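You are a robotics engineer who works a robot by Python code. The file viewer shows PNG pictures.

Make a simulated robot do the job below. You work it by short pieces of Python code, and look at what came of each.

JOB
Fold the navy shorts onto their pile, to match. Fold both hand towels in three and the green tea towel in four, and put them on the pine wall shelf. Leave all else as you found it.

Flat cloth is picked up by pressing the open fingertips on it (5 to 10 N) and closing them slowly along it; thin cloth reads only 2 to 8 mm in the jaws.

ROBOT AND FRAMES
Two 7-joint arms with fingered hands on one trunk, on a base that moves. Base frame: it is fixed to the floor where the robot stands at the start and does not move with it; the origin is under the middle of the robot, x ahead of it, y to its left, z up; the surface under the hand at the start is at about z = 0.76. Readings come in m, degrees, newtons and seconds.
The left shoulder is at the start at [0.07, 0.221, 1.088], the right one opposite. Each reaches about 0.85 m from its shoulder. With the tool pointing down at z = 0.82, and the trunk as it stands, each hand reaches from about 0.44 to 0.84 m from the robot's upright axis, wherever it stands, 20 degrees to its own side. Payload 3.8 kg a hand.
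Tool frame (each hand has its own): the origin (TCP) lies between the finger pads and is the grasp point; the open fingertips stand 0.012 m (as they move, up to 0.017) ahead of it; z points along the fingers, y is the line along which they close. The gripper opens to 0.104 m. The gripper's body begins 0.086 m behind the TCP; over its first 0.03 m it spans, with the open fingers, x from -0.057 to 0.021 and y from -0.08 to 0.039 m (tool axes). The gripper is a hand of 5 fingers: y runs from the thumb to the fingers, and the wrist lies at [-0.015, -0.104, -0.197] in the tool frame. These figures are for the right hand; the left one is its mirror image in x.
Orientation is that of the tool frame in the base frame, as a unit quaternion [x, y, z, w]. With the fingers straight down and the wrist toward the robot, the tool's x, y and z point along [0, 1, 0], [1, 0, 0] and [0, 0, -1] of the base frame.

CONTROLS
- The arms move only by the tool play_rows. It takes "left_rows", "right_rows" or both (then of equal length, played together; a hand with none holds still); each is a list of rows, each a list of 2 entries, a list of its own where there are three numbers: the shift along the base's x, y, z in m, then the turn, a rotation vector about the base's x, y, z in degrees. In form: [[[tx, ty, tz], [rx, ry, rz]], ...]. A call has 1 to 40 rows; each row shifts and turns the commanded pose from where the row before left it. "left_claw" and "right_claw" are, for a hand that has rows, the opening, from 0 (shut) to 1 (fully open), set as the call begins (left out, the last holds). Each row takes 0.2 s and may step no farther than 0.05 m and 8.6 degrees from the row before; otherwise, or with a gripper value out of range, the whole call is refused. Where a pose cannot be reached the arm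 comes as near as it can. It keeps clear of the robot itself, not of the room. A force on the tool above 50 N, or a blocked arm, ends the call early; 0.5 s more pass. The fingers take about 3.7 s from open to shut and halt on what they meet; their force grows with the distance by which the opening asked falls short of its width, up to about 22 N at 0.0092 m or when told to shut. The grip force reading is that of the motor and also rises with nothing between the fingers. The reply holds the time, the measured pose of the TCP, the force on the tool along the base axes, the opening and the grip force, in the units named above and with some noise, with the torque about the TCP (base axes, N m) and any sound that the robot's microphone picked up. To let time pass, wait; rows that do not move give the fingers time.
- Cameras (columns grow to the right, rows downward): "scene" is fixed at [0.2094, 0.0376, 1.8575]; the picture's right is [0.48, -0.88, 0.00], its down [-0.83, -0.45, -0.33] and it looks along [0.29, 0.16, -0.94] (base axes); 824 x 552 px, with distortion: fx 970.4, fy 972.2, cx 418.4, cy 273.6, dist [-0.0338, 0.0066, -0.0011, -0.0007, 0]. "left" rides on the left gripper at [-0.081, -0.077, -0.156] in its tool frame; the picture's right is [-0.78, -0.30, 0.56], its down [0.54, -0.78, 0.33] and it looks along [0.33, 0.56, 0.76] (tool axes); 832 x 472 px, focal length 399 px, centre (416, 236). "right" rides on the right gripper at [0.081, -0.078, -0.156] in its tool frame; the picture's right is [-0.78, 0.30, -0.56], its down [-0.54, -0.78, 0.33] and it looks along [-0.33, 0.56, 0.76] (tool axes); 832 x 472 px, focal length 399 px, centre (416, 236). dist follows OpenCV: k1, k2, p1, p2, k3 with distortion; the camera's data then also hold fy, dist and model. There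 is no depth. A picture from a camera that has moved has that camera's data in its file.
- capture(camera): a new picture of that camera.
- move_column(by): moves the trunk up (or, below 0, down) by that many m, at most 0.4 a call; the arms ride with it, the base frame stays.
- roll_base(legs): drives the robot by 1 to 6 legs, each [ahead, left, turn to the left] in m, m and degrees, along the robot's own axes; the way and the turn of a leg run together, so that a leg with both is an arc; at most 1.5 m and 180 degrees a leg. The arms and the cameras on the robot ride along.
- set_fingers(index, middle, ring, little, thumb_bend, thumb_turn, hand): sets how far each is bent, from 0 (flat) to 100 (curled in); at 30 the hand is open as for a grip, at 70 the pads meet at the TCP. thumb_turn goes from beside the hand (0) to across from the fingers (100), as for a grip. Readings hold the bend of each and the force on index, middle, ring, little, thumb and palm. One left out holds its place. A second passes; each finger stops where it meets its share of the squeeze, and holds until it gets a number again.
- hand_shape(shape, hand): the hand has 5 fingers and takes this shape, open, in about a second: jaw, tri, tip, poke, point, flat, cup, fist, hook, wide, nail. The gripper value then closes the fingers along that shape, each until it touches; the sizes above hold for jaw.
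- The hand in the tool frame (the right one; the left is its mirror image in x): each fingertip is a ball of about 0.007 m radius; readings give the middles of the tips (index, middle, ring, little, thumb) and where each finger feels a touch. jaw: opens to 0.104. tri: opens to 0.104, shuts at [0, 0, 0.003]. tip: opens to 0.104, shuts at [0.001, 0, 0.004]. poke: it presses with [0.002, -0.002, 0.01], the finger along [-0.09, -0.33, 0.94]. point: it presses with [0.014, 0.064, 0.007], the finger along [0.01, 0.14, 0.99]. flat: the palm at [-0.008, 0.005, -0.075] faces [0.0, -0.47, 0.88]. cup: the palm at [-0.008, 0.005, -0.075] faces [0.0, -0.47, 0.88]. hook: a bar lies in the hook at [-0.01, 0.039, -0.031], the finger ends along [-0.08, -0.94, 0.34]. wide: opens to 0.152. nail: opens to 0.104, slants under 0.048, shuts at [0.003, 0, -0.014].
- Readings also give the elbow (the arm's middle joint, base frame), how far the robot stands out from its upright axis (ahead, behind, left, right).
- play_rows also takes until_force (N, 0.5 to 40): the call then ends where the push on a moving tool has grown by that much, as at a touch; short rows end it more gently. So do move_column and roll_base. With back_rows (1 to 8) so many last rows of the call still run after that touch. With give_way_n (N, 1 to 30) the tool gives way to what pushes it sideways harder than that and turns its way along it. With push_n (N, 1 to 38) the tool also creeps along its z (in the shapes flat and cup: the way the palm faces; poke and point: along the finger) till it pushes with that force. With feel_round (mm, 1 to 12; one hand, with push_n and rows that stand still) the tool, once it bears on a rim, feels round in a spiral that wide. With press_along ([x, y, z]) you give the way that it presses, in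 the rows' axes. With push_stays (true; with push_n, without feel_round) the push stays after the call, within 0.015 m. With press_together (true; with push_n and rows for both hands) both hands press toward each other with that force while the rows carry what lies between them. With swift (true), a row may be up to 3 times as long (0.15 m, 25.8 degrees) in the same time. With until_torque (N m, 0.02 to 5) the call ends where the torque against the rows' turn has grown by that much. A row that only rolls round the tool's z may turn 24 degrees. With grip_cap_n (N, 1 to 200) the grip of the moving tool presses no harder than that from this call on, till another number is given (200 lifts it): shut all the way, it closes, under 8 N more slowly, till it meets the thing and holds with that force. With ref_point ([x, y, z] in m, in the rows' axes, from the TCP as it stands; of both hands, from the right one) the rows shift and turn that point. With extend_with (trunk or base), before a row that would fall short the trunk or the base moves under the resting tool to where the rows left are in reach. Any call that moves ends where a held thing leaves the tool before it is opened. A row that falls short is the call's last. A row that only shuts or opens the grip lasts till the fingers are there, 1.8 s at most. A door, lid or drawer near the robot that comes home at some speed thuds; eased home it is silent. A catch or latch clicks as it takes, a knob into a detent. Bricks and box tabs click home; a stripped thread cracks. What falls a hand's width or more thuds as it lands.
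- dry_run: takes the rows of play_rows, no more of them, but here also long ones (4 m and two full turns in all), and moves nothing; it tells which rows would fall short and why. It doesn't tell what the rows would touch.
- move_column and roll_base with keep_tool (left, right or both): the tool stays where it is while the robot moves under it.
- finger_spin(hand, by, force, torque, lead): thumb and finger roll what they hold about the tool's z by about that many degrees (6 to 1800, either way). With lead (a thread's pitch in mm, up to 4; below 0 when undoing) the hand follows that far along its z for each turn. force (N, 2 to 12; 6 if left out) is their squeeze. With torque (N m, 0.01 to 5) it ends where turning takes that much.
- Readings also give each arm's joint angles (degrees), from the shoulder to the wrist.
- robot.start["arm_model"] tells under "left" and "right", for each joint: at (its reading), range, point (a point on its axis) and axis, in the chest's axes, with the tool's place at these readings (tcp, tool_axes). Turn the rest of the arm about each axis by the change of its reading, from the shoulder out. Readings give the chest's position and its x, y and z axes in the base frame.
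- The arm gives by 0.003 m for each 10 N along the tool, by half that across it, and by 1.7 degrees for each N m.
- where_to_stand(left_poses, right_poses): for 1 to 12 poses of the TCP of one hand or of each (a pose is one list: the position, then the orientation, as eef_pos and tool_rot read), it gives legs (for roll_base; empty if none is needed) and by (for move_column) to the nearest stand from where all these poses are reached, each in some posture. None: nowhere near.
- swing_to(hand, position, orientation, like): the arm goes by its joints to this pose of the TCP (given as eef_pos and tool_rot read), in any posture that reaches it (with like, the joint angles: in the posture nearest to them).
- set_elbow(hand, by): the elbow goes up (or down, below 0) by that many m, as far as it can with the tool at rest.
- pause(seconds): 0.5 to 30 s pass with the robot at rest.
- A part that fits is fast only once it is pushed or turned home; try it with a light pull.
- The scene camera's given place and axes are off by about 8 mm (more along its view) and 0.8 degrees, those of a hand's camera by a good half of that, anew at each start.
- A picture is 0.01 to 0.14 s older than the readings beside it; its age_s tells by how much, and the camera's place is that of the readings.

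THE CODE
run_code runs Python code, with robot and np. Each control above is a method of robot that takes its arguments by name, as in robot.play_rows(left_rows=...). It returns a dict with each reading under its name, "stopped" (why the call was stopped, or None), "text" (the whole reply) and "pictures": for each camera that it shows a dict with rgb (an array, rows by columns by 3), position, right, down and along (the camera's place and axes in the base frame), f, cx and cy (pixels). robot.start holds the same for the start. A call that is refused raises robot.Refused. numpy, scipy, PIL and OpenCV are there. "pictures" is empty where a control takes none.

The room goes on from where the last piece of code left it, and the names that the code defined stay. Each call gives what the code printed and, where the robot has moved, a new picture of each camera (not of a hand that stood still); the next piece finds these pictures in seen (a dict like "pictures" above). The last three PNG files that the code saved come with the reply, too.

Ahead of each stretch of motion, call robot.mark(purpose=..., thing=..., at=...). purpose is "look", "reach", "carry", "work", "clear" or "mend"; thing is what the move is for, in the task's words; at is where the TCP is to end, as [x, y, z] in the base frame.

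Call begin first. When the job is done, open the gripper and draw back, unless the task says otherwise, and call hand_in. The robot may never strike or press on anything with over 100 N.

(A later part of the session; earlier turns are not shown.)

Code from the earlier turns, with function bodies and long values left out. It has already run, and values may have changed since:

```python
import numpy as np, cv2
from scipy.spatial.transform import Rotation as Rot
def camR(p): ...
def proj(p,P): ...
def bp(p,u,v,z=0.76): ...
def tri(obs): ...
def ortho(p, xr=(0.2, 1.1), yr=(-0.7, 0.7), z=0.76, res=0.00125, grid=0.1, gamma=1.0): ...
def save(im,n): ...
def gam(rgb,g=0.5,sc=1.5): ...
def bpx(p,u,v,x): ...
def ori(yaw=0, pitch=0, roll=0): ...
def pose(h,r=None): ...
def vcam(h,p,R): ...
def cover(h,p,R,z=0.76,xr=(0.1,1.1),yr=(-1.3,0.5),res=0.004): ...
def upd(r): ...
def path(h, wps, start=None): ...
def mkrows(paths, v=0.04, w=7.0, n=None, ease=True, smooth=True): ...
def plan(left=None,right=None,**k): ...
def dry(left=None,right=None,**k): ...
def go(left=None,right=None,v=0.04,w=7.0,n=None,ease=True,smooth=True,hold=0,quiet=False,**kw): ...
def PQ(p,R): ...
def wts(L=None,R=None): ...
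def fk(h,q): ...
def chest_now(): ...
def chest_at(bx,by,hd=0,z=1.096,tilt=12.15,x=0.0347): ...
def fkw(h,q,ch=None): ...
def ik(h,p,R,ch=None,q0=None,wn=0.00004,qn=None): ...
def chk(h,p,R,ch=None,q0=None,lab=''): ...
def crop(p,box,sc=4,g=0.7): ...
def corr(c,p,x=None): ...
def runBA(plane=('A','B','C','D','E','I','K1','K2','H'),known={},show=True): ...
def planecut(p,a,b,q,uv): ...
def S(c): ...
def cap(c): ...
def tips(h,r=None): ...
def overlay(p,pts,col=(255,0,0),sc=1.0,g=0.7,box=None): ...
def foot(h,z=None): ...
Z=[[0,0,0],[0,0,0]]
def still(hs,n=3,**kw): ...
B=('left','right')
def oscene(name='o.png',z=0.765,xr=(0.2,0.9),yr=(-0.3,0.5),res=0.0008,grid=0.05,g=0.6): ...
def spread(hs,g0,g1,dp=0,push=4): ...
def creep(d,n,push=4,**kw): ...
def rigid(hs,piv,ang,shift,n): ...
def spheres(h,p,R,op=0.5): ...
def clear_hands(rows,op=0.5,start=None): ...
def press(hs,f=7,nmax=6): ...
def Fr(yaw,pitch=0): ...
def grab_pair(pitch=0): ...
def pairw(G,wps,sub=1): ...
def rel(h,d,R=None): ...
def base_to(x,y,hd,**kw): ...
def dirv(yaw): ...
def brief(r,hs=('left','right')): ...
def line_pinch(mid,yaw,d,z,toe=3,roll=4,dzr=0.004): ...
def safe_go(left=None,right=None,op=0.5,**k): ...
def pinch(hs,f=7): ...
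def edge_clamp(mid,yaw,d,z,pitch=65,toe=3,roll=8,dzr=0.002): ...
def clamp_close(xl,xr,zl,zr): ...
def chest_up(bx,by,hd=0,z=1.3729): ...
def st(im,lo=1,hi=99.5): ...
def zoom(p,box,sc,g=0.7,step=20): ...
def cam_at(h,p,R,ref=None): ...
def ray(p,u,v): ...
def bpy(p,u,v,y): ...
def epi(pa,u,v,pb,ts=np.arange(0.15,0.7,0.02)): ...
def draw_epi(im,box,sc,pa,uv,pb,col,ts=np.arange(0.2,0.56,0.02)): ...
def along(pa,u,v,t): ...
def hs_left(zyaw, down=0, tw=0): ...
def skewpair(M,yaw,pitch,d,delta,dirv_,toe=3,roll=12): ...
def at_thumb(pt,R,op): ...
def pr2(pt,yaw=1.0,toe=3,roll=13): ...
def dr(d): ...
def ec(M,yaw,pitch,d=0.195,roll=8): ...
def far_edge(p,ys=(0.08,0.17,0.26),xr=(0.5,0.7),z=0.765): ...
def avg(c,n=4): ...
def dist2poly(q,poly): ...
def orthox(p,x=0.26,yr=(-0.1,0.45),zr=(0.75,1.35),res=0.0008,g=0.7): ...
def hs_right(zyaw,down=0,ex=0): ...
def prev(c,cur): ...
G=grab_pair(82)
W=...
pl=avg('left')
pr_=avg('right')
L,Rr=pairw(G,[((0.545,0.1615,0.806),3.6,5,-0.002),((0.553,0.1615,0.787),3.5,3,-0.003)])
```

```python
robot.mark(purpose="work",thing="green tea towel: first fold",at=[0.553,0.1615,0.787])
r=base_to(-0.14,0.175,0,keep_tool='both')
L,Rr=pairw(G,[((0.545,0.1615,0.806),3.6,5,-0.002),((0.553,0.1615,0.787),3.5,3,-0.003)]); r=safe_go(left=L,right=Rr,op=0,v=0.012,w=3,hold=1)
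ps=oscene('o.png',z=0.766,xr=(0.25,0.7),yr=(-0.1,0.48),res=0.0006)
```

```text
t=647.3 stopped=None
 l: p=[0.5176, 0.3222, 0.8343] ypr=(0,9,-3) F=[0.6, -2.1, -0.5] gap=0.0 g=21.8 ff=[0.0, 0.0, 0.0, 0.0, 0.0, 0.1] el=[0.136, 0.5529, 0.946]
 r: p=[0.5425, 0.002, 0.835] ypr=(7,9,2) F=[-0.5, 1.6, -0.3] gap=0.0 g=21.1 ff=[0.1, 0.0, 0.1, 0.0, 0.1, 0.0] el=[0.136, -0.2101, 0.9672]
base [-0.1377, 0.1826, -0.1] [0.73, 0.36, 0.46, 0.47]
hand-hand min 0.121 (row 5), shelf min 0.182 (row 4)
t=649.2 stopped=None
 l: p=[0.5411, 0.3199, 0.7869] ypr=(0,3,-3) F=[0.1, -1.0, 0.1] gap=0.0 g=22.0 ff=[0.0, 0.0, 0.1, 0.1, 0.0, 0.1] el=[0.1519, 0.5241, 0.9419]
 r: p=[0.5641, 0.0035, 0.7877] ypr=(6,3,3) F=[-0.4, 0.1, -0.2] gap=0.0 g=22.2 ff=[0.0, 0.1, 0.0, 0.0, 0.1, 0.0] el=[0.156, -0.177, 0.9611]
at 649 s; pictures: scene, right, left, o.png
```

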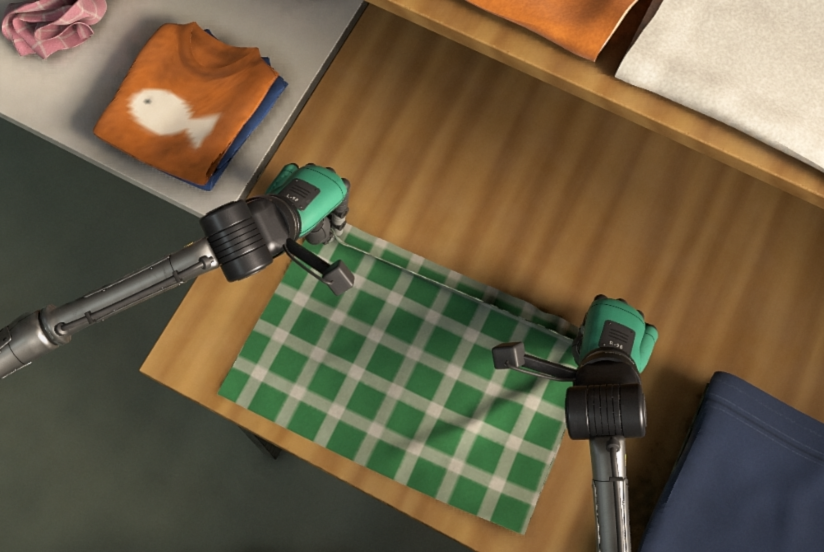

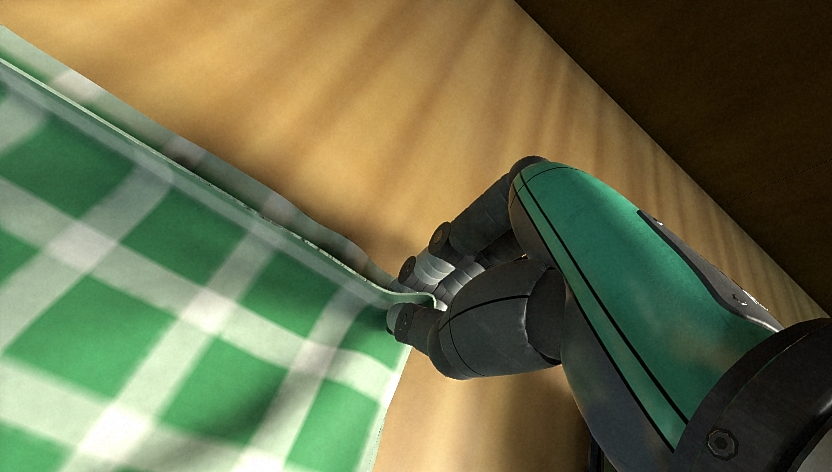

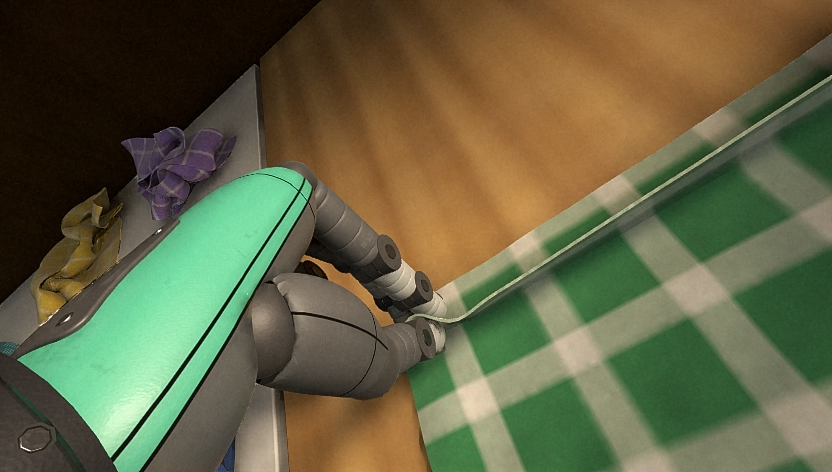

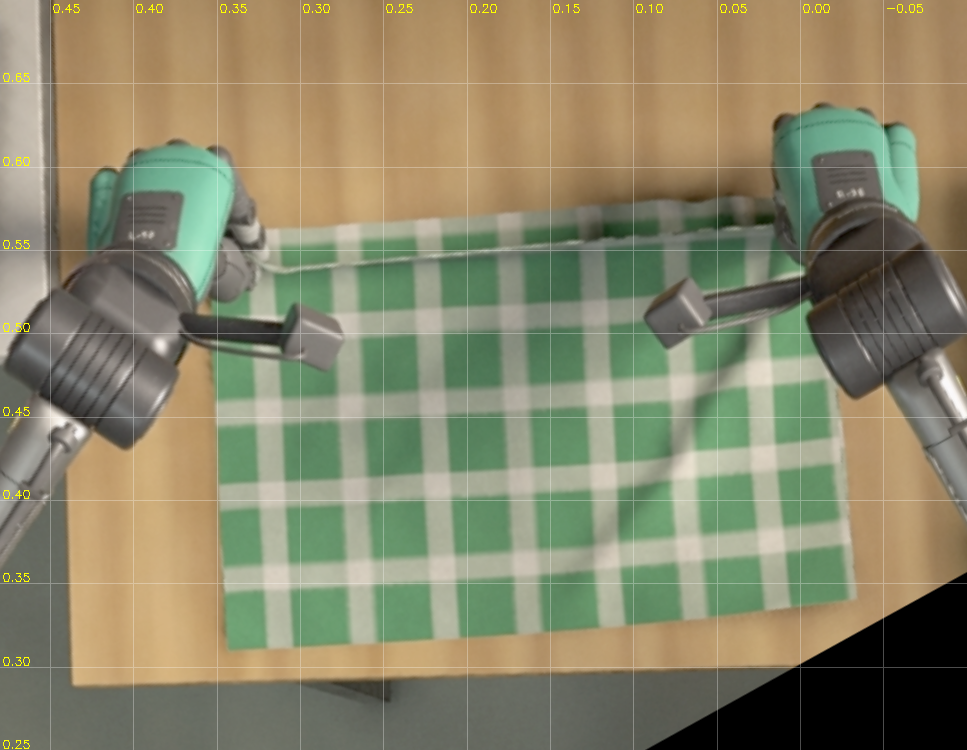

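```python
robot.mark(purpose="clear",thing="green tea towel",at=[0.551,0.1615,0.84])
r=upd(robot.play_rows(left_rows=[Z]*5,right_rows=[[[-0.004,0,0],[0,0,0]]]+[Z]*4,left_claw=0.3,right_claw=0.3)); brief(r)
r=go(left=[rel('left',[0,0,0.055])],right=[rel('right',[0,0,0.055])],v=0.014)
ps=oscene('o.png',z=0.766,xr=(0.25,0.7),yr=(-0.1,0.48),res=0.0006)
```

```text
t=650.3 stopped=None
 l: p=[0.5411, 0.3203, 0.7872] ypr=(0,3,-3) F=[0.2, -0.5, -0.3] gap=0.032 g=0.0 ff=[0.1, 0.0, 0.1, 0.0, 0.1, 0.0] el=[0.1519, 0.5241, 0.9419]
 r: p=[0.5603, 0.0031, 0.7873] ypr=(6,3,3) F=[0.0, -0.2, 0.0] gap=0.0302 g=0.2 ff=[0.1, 0.0, 0.1, 0.0, 0.0, 0.1] el=[0.154, -0.18, 0.9598]
t=651.9 stopped=None
 l: p=[0.5414, 0.3198, 0.8417] ypr=(-0,3,-3) F=[0.2, -0.5, 0.0] gap=0.032 g=0.1 ff=[0.0, 0.1, 0.1, 0.0, 0.1, 0.0] el=[0.161, 0.526, 0.958]
 r: p=[0.5602, 0.0025, 0.8425] ypr=(6,3,3) F=[-0.3, -0.4, -0.5] gap=0.0299 g=0.0 ff=[0.0, 0.0, 0.0, 0.0, 0.1, 0.1] el=[0.16, -0.1839, 0.9779]
at 652 s; pictures: scene, right, left, o.png
```

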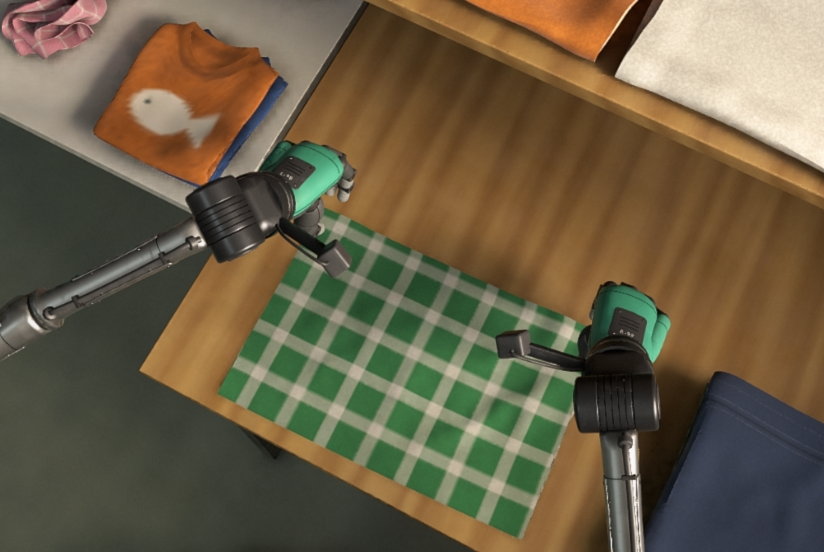

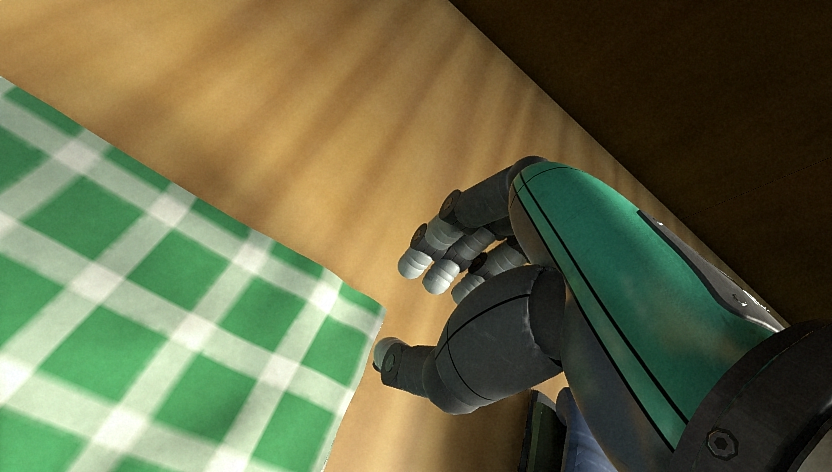

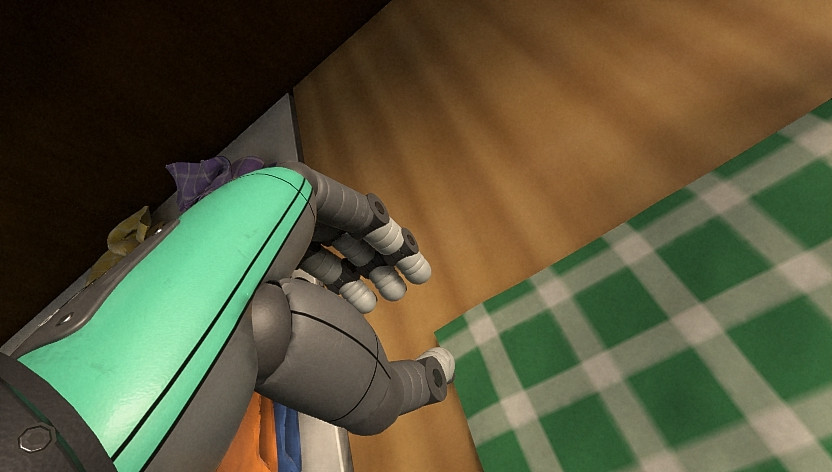

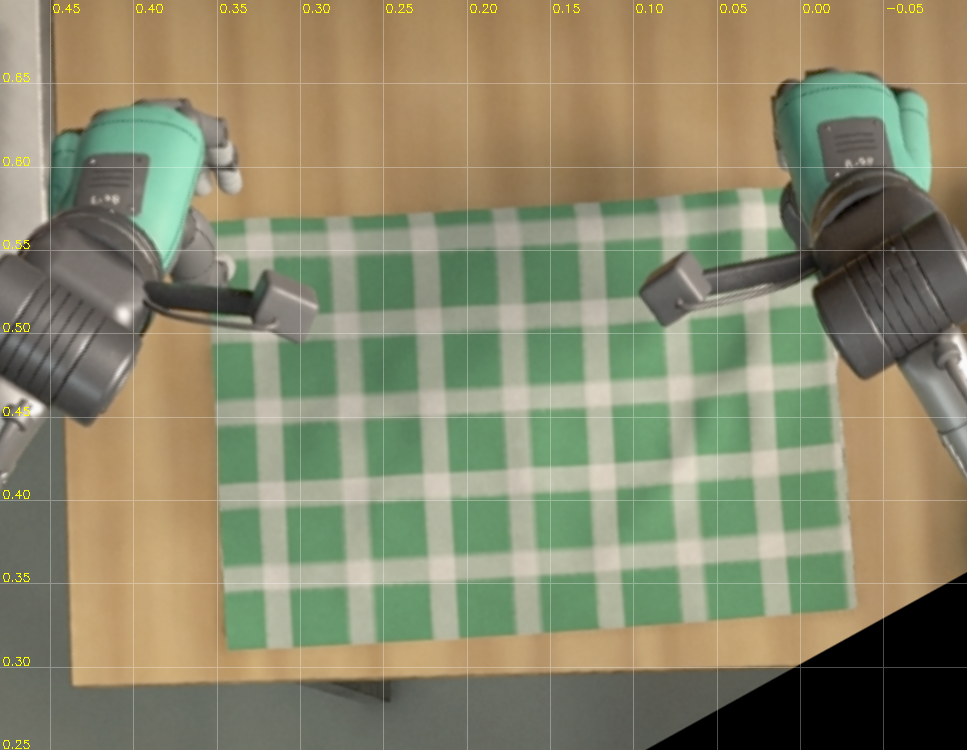

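```python
C0=np.array([0.450,0.1635]); th0=2.4
def rot2(a): a=np.radians(a); return np.array([[np.cos(a),-np.sin(a)],[np.sin(a),np.cos(a)]])
def cen(t):  # centre of the towel after turning by t degrees
    return np.array([np.interp(t,[0,15,30,45,60,75,89.4],[0.450,0.470,0.492,0.503,0.500,0.482,0.4555]),0.1635+0.012*t/89.4])
cl=C0+rot2(th0)@[0.09,0.14]+[0,-0.007]; cr=C0+rot2(th0)@[-0.09,-0.14]+[0.003,-0.003]
YL,YR=-58,-22
ql=qr=None
for t in (0,30,60,89.4):
    pl_=cen(t)+rot2(t)@(cl-C0); pr2_=cen(t)+rot2(t)@(cr-C0)
    ql=chk('left',np.r_[pl_,0.776],ori(YL+t,25,0)*Rot.from_euler('y',0),q0=ql,lab=str(t)); qr=chk('right',np.r_[pr2_,0.779],ori(YR+t,25,0),q0=qr,lab=str(t))
    a,ra=spheres('left',np.r_[pl_,0.776],ori(YL+t,25,0),0); b,rb=spheres('right',np.r_[pr2_,0.779],ori(YR+t,25,0),0); print('   gap',(np.linalg.norm(a[:,None]-b[None],axis=2)-ra[:,None]-rb[None]).min().round(3))
```

```text
0 l [0.534 0.3   0.776] err 0.000 0.0 q [ 49  17 -14  65  74 -63 -62] el [0.12 0.48 0.88] wr [0.45 0.46 0.91]
0 r [0.369 0.017 0.779] err 0.000 0.0 q [ 18  28 -38 125 -30 -84  64] el [-0.02 -0.16  0.83] wr [0.2  0.07 0.91]
   gap 0.2
30 l [0.496 0.328 0.776] err 0.000 0.0 q [ 36  38 -31  98  42 -36   3] el [0.05 0.57 0.88] wr [0.35 0.42 0.91]
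30 r [ 0.495 -0.     0.779] err 0.000 0.0 q [ 29  32 -26 104  10 -47  30] el [ 0.03 -0.19  0.86] wr [ 0.32 -0.04  0.91]
   gap 0.2
60 l [0.424 0.313 0.776] err 0.000 0.0 q [ 21  29 -33 118 -13 -63  49] el [0.   0.53 0.84] wr [0.25 0.32 0.91]
60 r [0.586 0.028 0.779] err 0.000 0.0 q [ 51  18 -18  64  63 -47 -43] el [ 0.13 -0.12  0.89] wr [ 0.46 -0.09  0.91]
   gap 0.2
89.4 l [0.32  0.261 0.776] err 0.000 0.0 q [ 11   6 -46 120 -56 -93  63] el [-0.05  0.41  0.8 ] wr [0.16 0.18 0.91]
89.4 r [0.601 0.093 0.779] err 0.007 3.5 q [ 80   5 -19  11  84 -62 -91] el [ 0.21 -0.06  1.01] wr [ 0.53 -0.07  0.92]
   gap 0.2
at 652 s; pictures: none, as the robot has not moved
```

```python
cr=C0+rot2(th0)@[-0.09,-0.128]+[0.003,-0.003]; YL,YR=-62,-36
ql=qr=None
for t in (0,45,89.4):
    ql=chk('left',np.r_[cen(t)+rot2(t)@(cl-C0),0.776],ori(YL+t,25,0),q0=ql,lab=str(t)); qr=chk('right',np.r_[cen(t)+rot2(t)@(cr-C0),0.779],ori(YR+t,25,0),q0=qr,lab=str(t))
robot.mark(purpose="reach",thing="green tea towel: two opposite corners",at=[*cl,0.777])
r=safe_go(left=[(np.r_[cl+[0.002,0.003],0.815],ori(YL+6,24,0)),(np.r_[cl,0.780],ori(YL,25,0))],right=[(np.r_[cr+[0.01,0],0.82],ori(YR+4,24,0)),(np.r_[cr,0.784],ori(YR,25,0))],v=0.025,w=6,op=0.2,left_claw=0,right_claw=0)
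def settle(hs,f=2.5,nmax=5):
    todo=list(hs)
    for i in range(nmax):
        r=upd(robot.play_rows(**{h+'_rows':[Z]*(5 if i==0 else 3) for h in hs},push_n=f,press_along=[0,0,-1]))
        if all(r[h+'_wrist_force'][2]>f-0.8 for h in hs): break
    brief(r,hs); return r
r=settle(B)
```

```text
0 l [0.534 0.3   0.776] err 0.000 0.0 q [ 51  14 -10  61  72 -69 -67] el [0.14 0.46 0.89] wr [0.46 0.46 0.91]
0 r [0.368 0.029 0.779] err 0.000 0.0 q [ 17  12 -37 117 -46 -92  63] el [-0.02 -0.08  0.81] wr [0.22 0.12 0.91]
45 l [0.466 0.326 0.776] err 0.000 0.0 q [ 27  36 -28 109  17 -44  25] el [0.02 0.56 0.86] wr [0.3  0.39 0.91]
45 r [0.541 0.017 0.779] err 0.000 0.0 q [ 38  27 -30  93  12 -45  27] el [ 0.07 -0.16  0.86] wr [ 0.37 -0.03  0.91]
89.4 l [0.32  0.261 0.776] err 0.000 0.0 q [ 12  10 -47 122 -52 -92  63] el [-0.05  0.43  0.8 ] wr [0.15 0.19 0.91]
89.4 r [0.589 0.093 0.779] err 0.000 0.0 q [ 60   7 -12  47  67 -57 -64] el [ 0.17 -0.07  0.92] wr [ 0.5  -0.06  0.91]
hand-hand min 0.116 (row 2), shelf min 0.171 (row 0)
t=655.2 stopped=None
 l: p=[0.5338, 0.3, 0.7798] ypr=(-62,25,-0) F=[0.3, -0.6, 0.4] gap=0.0 g=3.0 ff=[0.0, 0.0, 0.0, 0.1, 0.0, 0.0] el=[0.14, 0.525, 0.926]
 r: p=[0.3678, 0.0288, 0.7845] ypr=(-36,25,-0) F=[-0.4, -0.3, 0.1] gap=0.0 g=3.2 ff=[0.0, 0.1, 0.0, 0.0, 0.1, 0.0] el=[0.0969, -0.1849, 0.896]
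t=659.2 stopped=None
 l: p=[0.5335, 0.3006, 0.7712] ypr=(-62,25,-0) F=[-0.1, -0.4, 2.3] gap=0.0 g=22.4 ff=[0.0, 0.0, 0.0, 0.0, 0.0, 0.0] el=[0.1391, 0.5229, 0.9241]
 r: p=[0.3674, 0.0291, 0.775] ypr=(-36,25,-0) F=[-0.5, -0.6, 3.0] gap=0.0 g=22.2 ff=[0.0, 0.0, 0.0, 0.0, 0.1, 0.0] el=[0.0949, -0.1839, 0.8929]
at 659 s; pictures: scene, right, left
```

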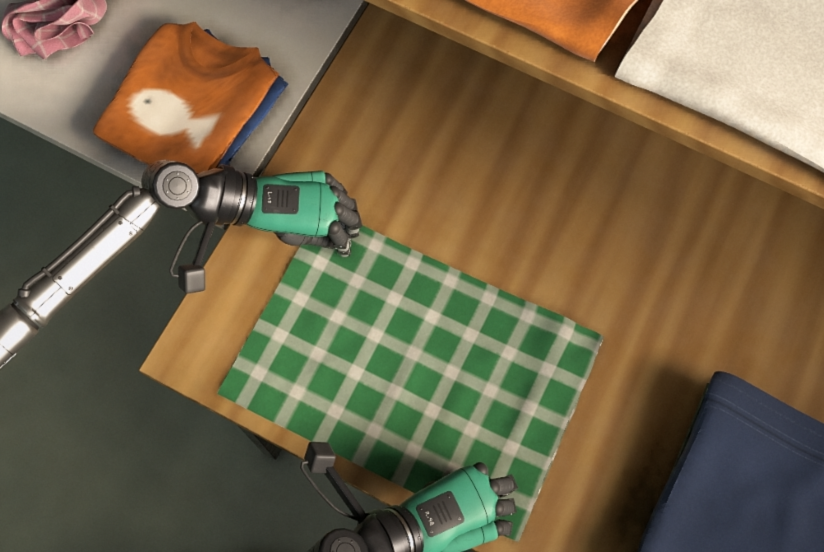

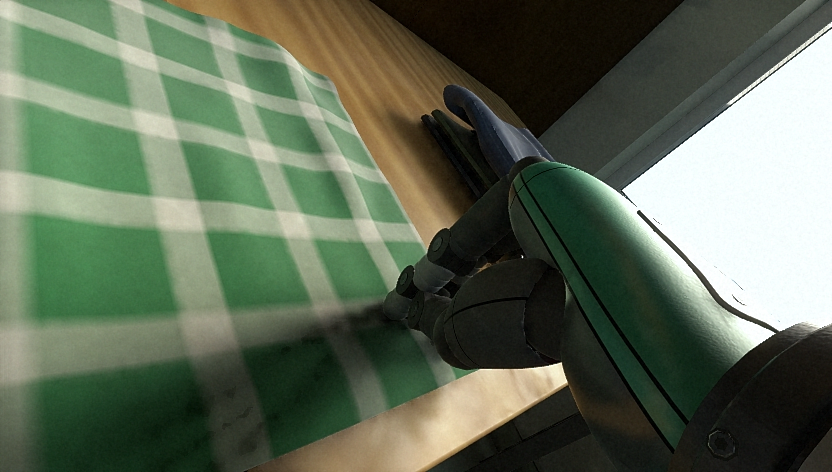

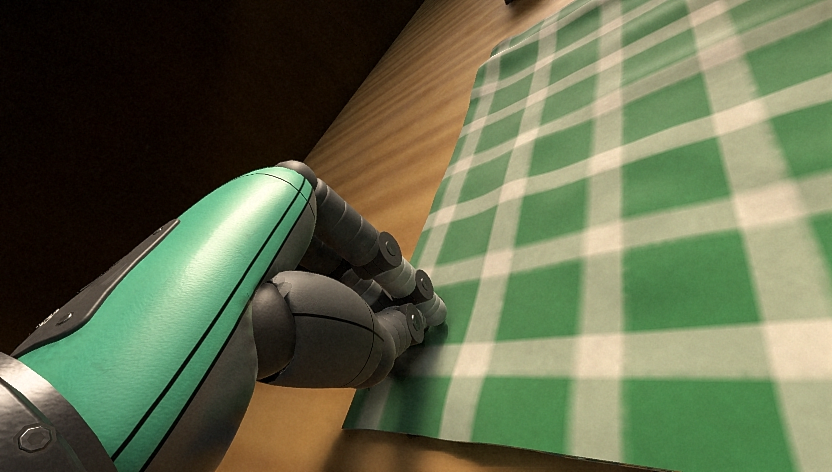

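```python
from scipy.interpolate import PchipInterpolator as PI
_c=PI([0,15,30,45,60,75,89.4],[0.450,0.470,0.492,0.503,0.500,0.482,0.4555])
def cen(t): return np.array([float(_c(t)),0.1635+0.012*t/89.4])
def turn_rows(t0,t1,n):
    w=np.r_[0.5,np.ones(n-2),0.5]; ts=t0+(t1-t0)*np.r_[0,np.cumsum(w)]/w.sum(); out={}
    for h,c in (('left',cl),('right',cr)):
        P=np.array([cen(t)+rot2(t)@(c-C0) for t in ts])
        out[h+'_rows']=[[[*(P[i+1]-P[i]).tolist(),0],[0,0,float(ts[i+1]-ts[i])]] for i in range(n)]
    return out
print(robot.dry_run(**turn_rows(0,89.4,28))['text'].split('\n')[0])
robot.mark(purpose="work",thing="green tea towel: turn it for the second fold",at=[0.32,0.26,0.772])
r=upd(robot.play_rows(**turn_rows(0,25,9),push_n=2.5,press_along=[0,0,-1])); brief(r)
ps=oscene('o.png',z=0.766,xr=(0.2,0.78),yr=(-0.12,0.48),res=0.0007)
```

```text
every row is in reach
t=663.9 stopped=None
 l: p=[0.5036, 0.3269, 0.7729] ypr=(-37,25,-0) F=[1.3, -0.9, 2.5] gap=0.0 g=21.6 ff=[0.0, 0.0, 0.0, 0.0, 0.1, 0.0] el=[0.0731, 0.5849, 0.9121]
 r: p=[0.4684, 0.0105, 0.7757] ypr=(-11,25,-0) F=[-1.3, 0.0, 2.6] gap=0.0 g=21.7 ff=[0.0, 0.0, 0.0, 0.1, 0.0, 0.0] el=[0.0911, -0.231, 0.933]
at 664 s; pictures: scene, right, left, o.png
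```

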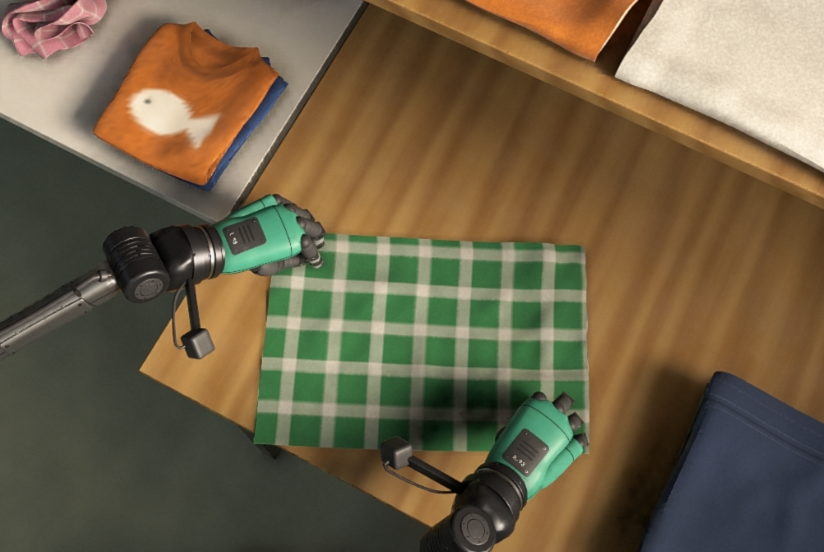

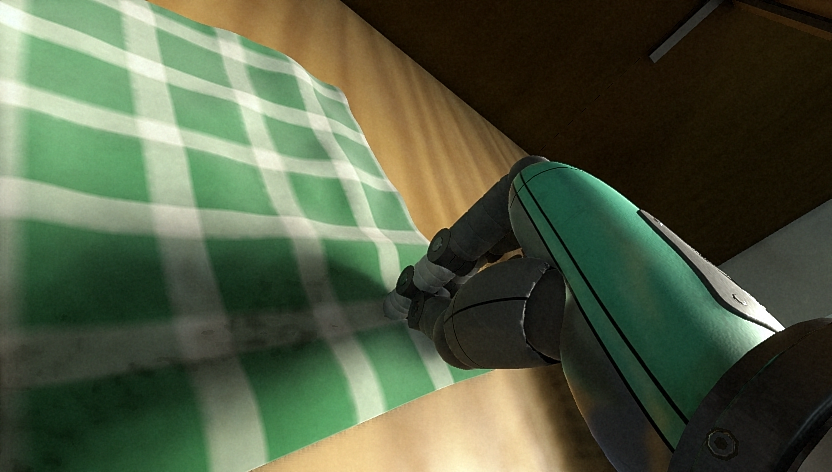

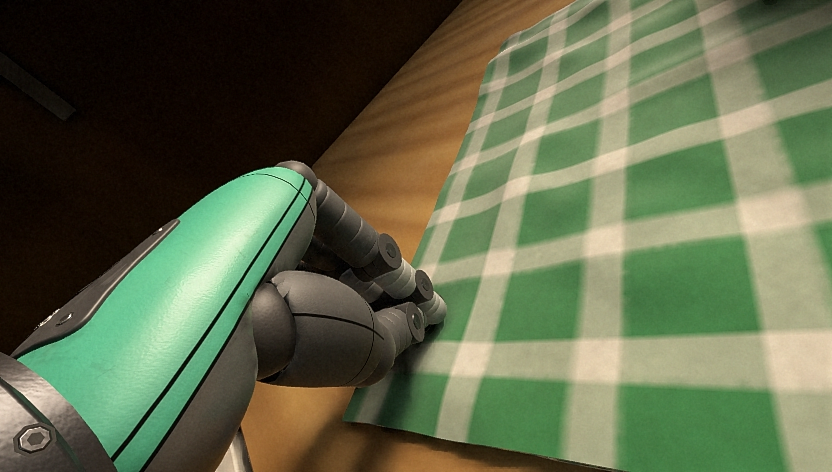

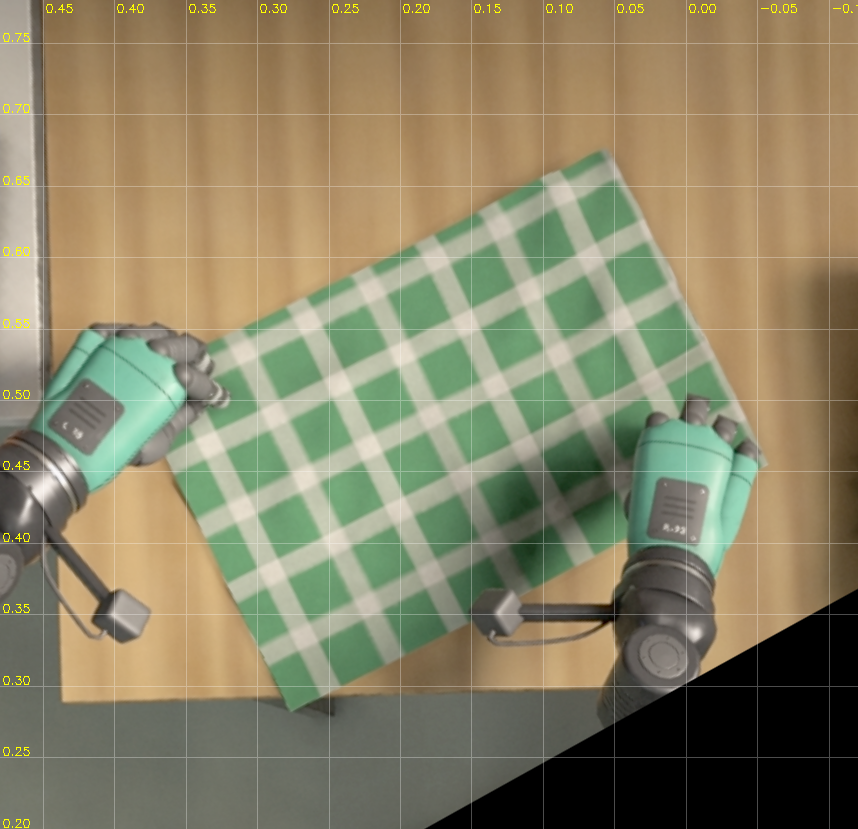

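```python
r=upd(robot.play_rows(**turn_rows(25,89.4,20),push_n=2.5,press_along=[0,0,-1])); brief(r)
ps=oscene('o.png',z=0.766,xr=(0.2,0.72),yr=(-0.12,0.48),res=0.0006)
```

```text
t=670.8 stopped=None
 l: p=[0.3183, 0.2615, 0.7708] ypr=(27,25,-0) F=[1.5, -0.2, 3.2] gap=0.0 g=21.8 ff=[0.0, 0.0, 0.1, 0.1, 0.0, 0.0] el=[-0.085, 0.3929, 0.7979]
 r: p=[0.5899, 0.0923, 0.7746] ypr=(54,25,0) F=[0.9, -1.0, 3.5] gap=0.0 g=21.6 ff=[0.1, 0.0, 0.0, 0.0, 0.0, 0.0] el=[0.2179, -0.1032, 1.0791]
at 671 s; pictures: scene, right, left, o.png
```

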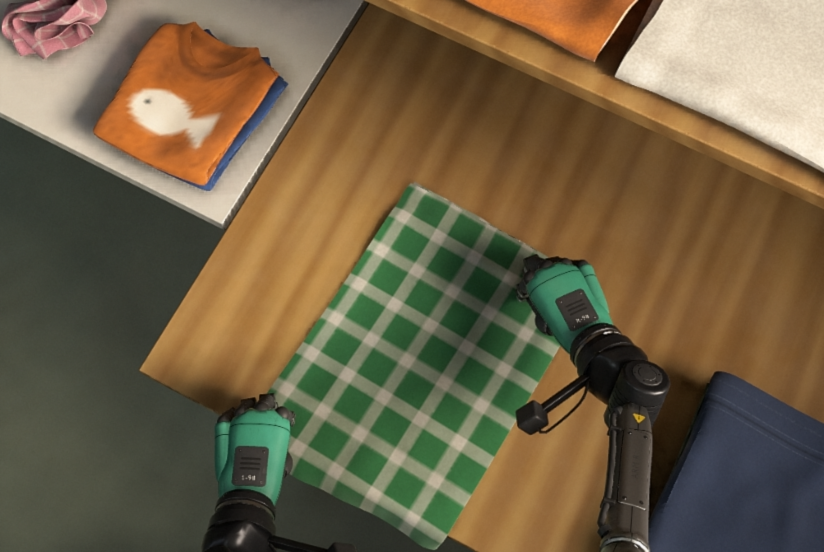

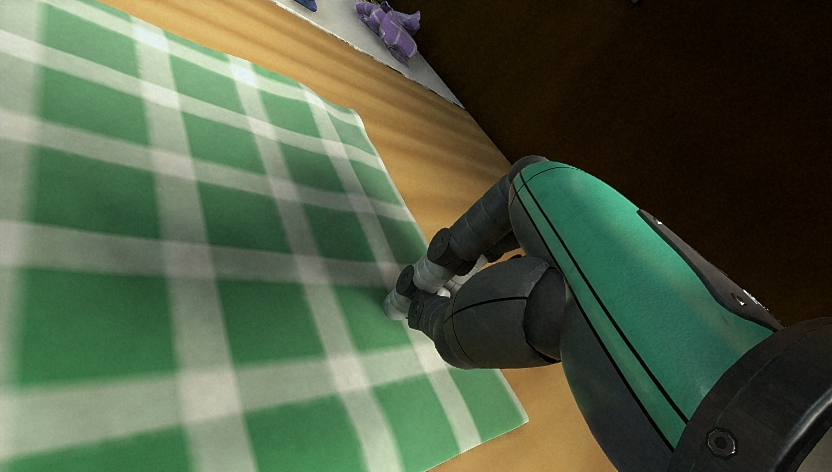

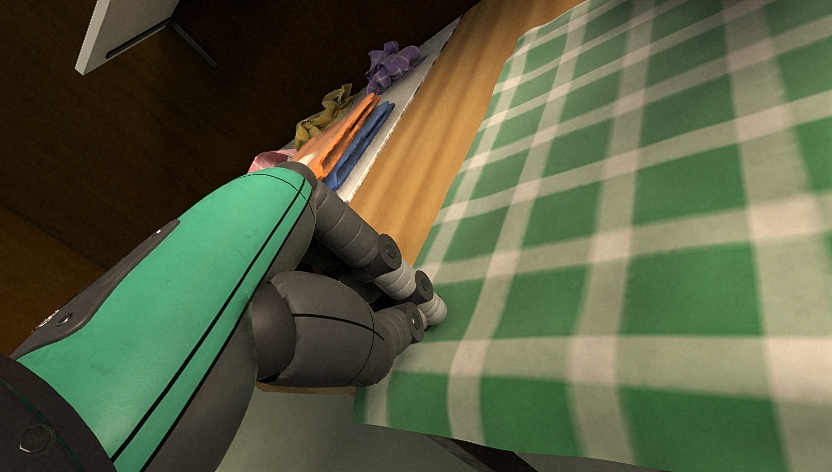

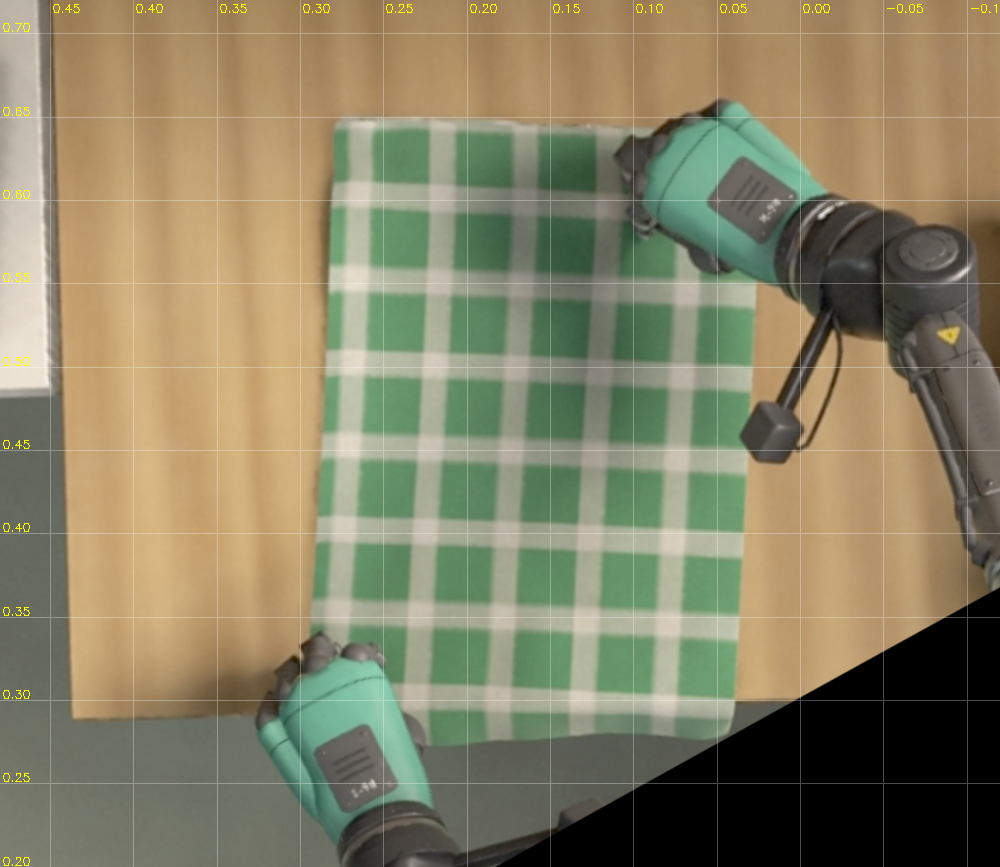

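```python
r=upd(robot.play_rows(**rigid(B,[0.27,0.17],4.4,[-0.001,0],5),push_n=2.5,press_along=[0,0,-1])); brief(r)
ps=oscene('o.png',z=0.766,xr=(0.2,0.72),yr=(-0.12,0.48),res=0.0006)
```

```text
t=674.8 stopped=None
 l: p=[0.3108, 0.2639, 0.7706] ypr=(32,25,-0) F=[1.1, -0.8, 2.9] gap=0.0 g=21.8 ff=[0.0, 0.0, 0.0, 0.1, 0.0, 0.1] el=[-0.0879, 0.3829, 0.7992]
 r: p=[0.5935, 0.1169, 0.7749] ypr=(58,25,-0) F=[-0.1, -1.2, 3.2] gap=0.0 g=22.1 ff=[0.1, 0.1, 0.0, 0.0, 0.1, 0.0] el=[0.2202, -0.0779, 1.0579]
at 675 s; pictures: scene, right, left, o.png
```

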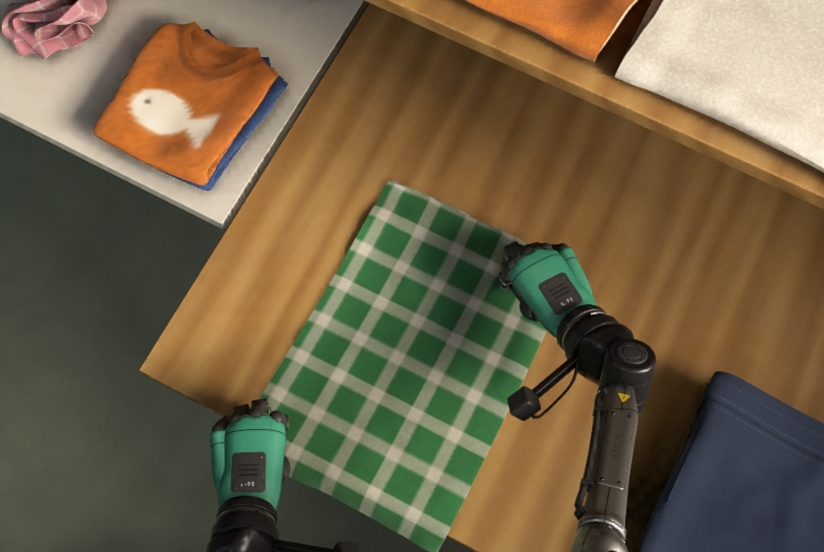

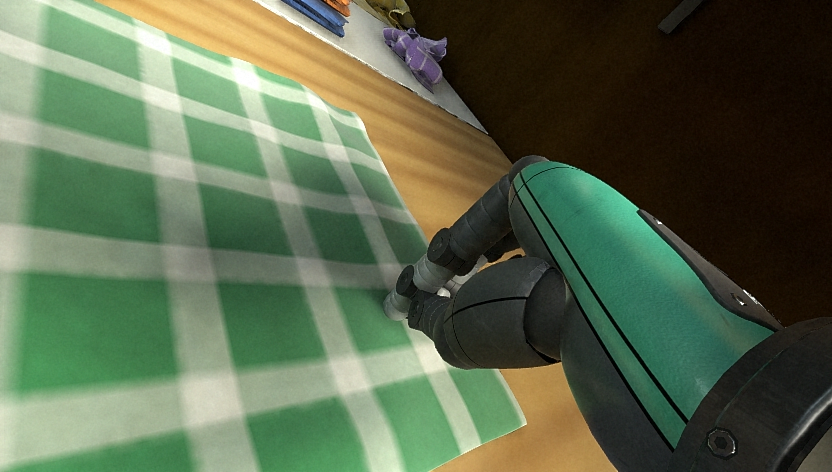

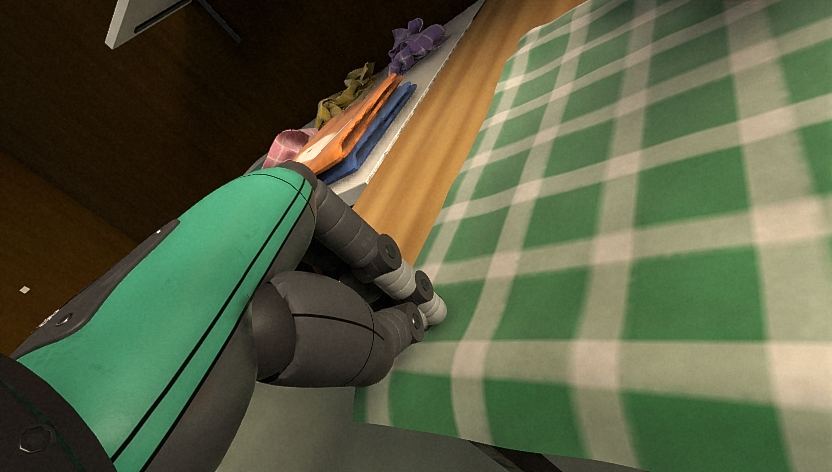

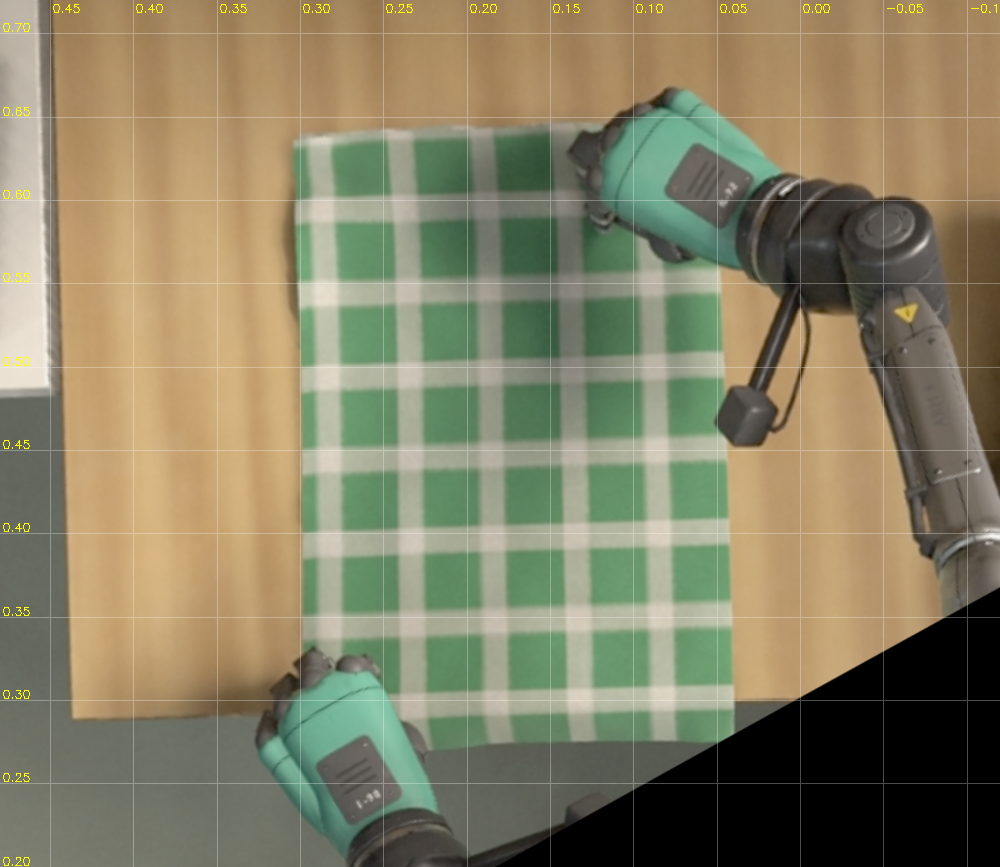

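```python
pl=avg('left'); print('L hem',bp(pl,437,222,0.762).round(4),bp(pl,356,392,0.761).round(4))
robot.mark(purpose="reach",thing="near corners of the folded green tea towel",at=[0.288,0.163,0.755])
r=go(left=[rel('left',[0,0,0.035])],right=[rel('right',[0,0,0.045])],n=3,quiet=True)
r=base_to(-0.245,0.165,0)
(PL,RL),(PR,RR)=ec(np.array([0.285,0.163,0.755]),1.8,82,d=0.204,roll=7)
Lw=[((0.225,0.272,0.80),ori(14,50,-3)),((0.235,0.268,0.775),ori(0,74,-4)),((0.243,0.266,0.757),RL)]
Rw=[((0.36,0.075,0.83),ori(28,46,3)),((0.262,0.062,0.805),ori(9,70,5)),((0.250,0.060,0.764),RR)]
r=safe_go(left=Lw,right=Rw,op=0.65,v=0.028,w=6.5,left_claw=0.65,right_claw=0.65,hold=1)
pl=avg('left');pr_=avg('right')
save(zoom(pl,(300,130,700,420),3,0.6),'l.png');save(zoom(pr_,(132,130,532,420),3,0.6),'r.png')
ps=oscene('o.png',z=0.766,xr=(0.2,0.72),yr=(-0.05,0.4),res=0.0006)
```

```text
L hem [0.3876 0.2963 0.762 ] [0.2742 0.2968 0.761 ]
t=681.4 stopped=None
 l: p=[0.1989, 0.2481, 0.8045] ypr=(32,25,0) F=[0.0, -0.1, 0.3] gap=0.0 g=3.2 ff=[0.0, 0.0, 0.0, 0.0, 0.0, 0.0] el=[-0.1649, 0.3809, 0.7989]
 r: p=[0.4817, 0.1017, 0.8152] ypr=(58,25,-0) F=[0.0, -0.3, -0.5] gap=0.0 g=2.2 ff=[0.1, 0.0, 0.0, 0.1, 0.0, 0.0] el=[0.1071, -0.1159, 1.0899]
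base [-0.2479, 0.1628, 0.1] [0.78, 0.35, 0.31, 0.35]
hand-hand min 0.024 (row 11), shelf min 0.257 (row 0)
t=685.6 stopped=None
 l: p=[0.2424, 0.2663, 0.7575] ypr=(-5,82,2) F=[0.1, -0.2, -0.1] gap=0.0681 g=0.0 ff=[0.0, 0.0, 0.0, 0.0, 0.0, 0.0] el=[-0.142, 0.5321, 0.8431]
 r: p=[0.2497, 0.0595, 0.7642] ypr=(9,82,-2) F=[-0.2, -0.7, -0.4] gap=0.0673 g=0.0 ff=[0.0, 0.1, 0.0, 0.0, 0.1, 0.0] el=[-0.1801, -0.1868, 0.8291]
at 686 s; pictures: scene, right, left, l.png, r.png, o.png
```

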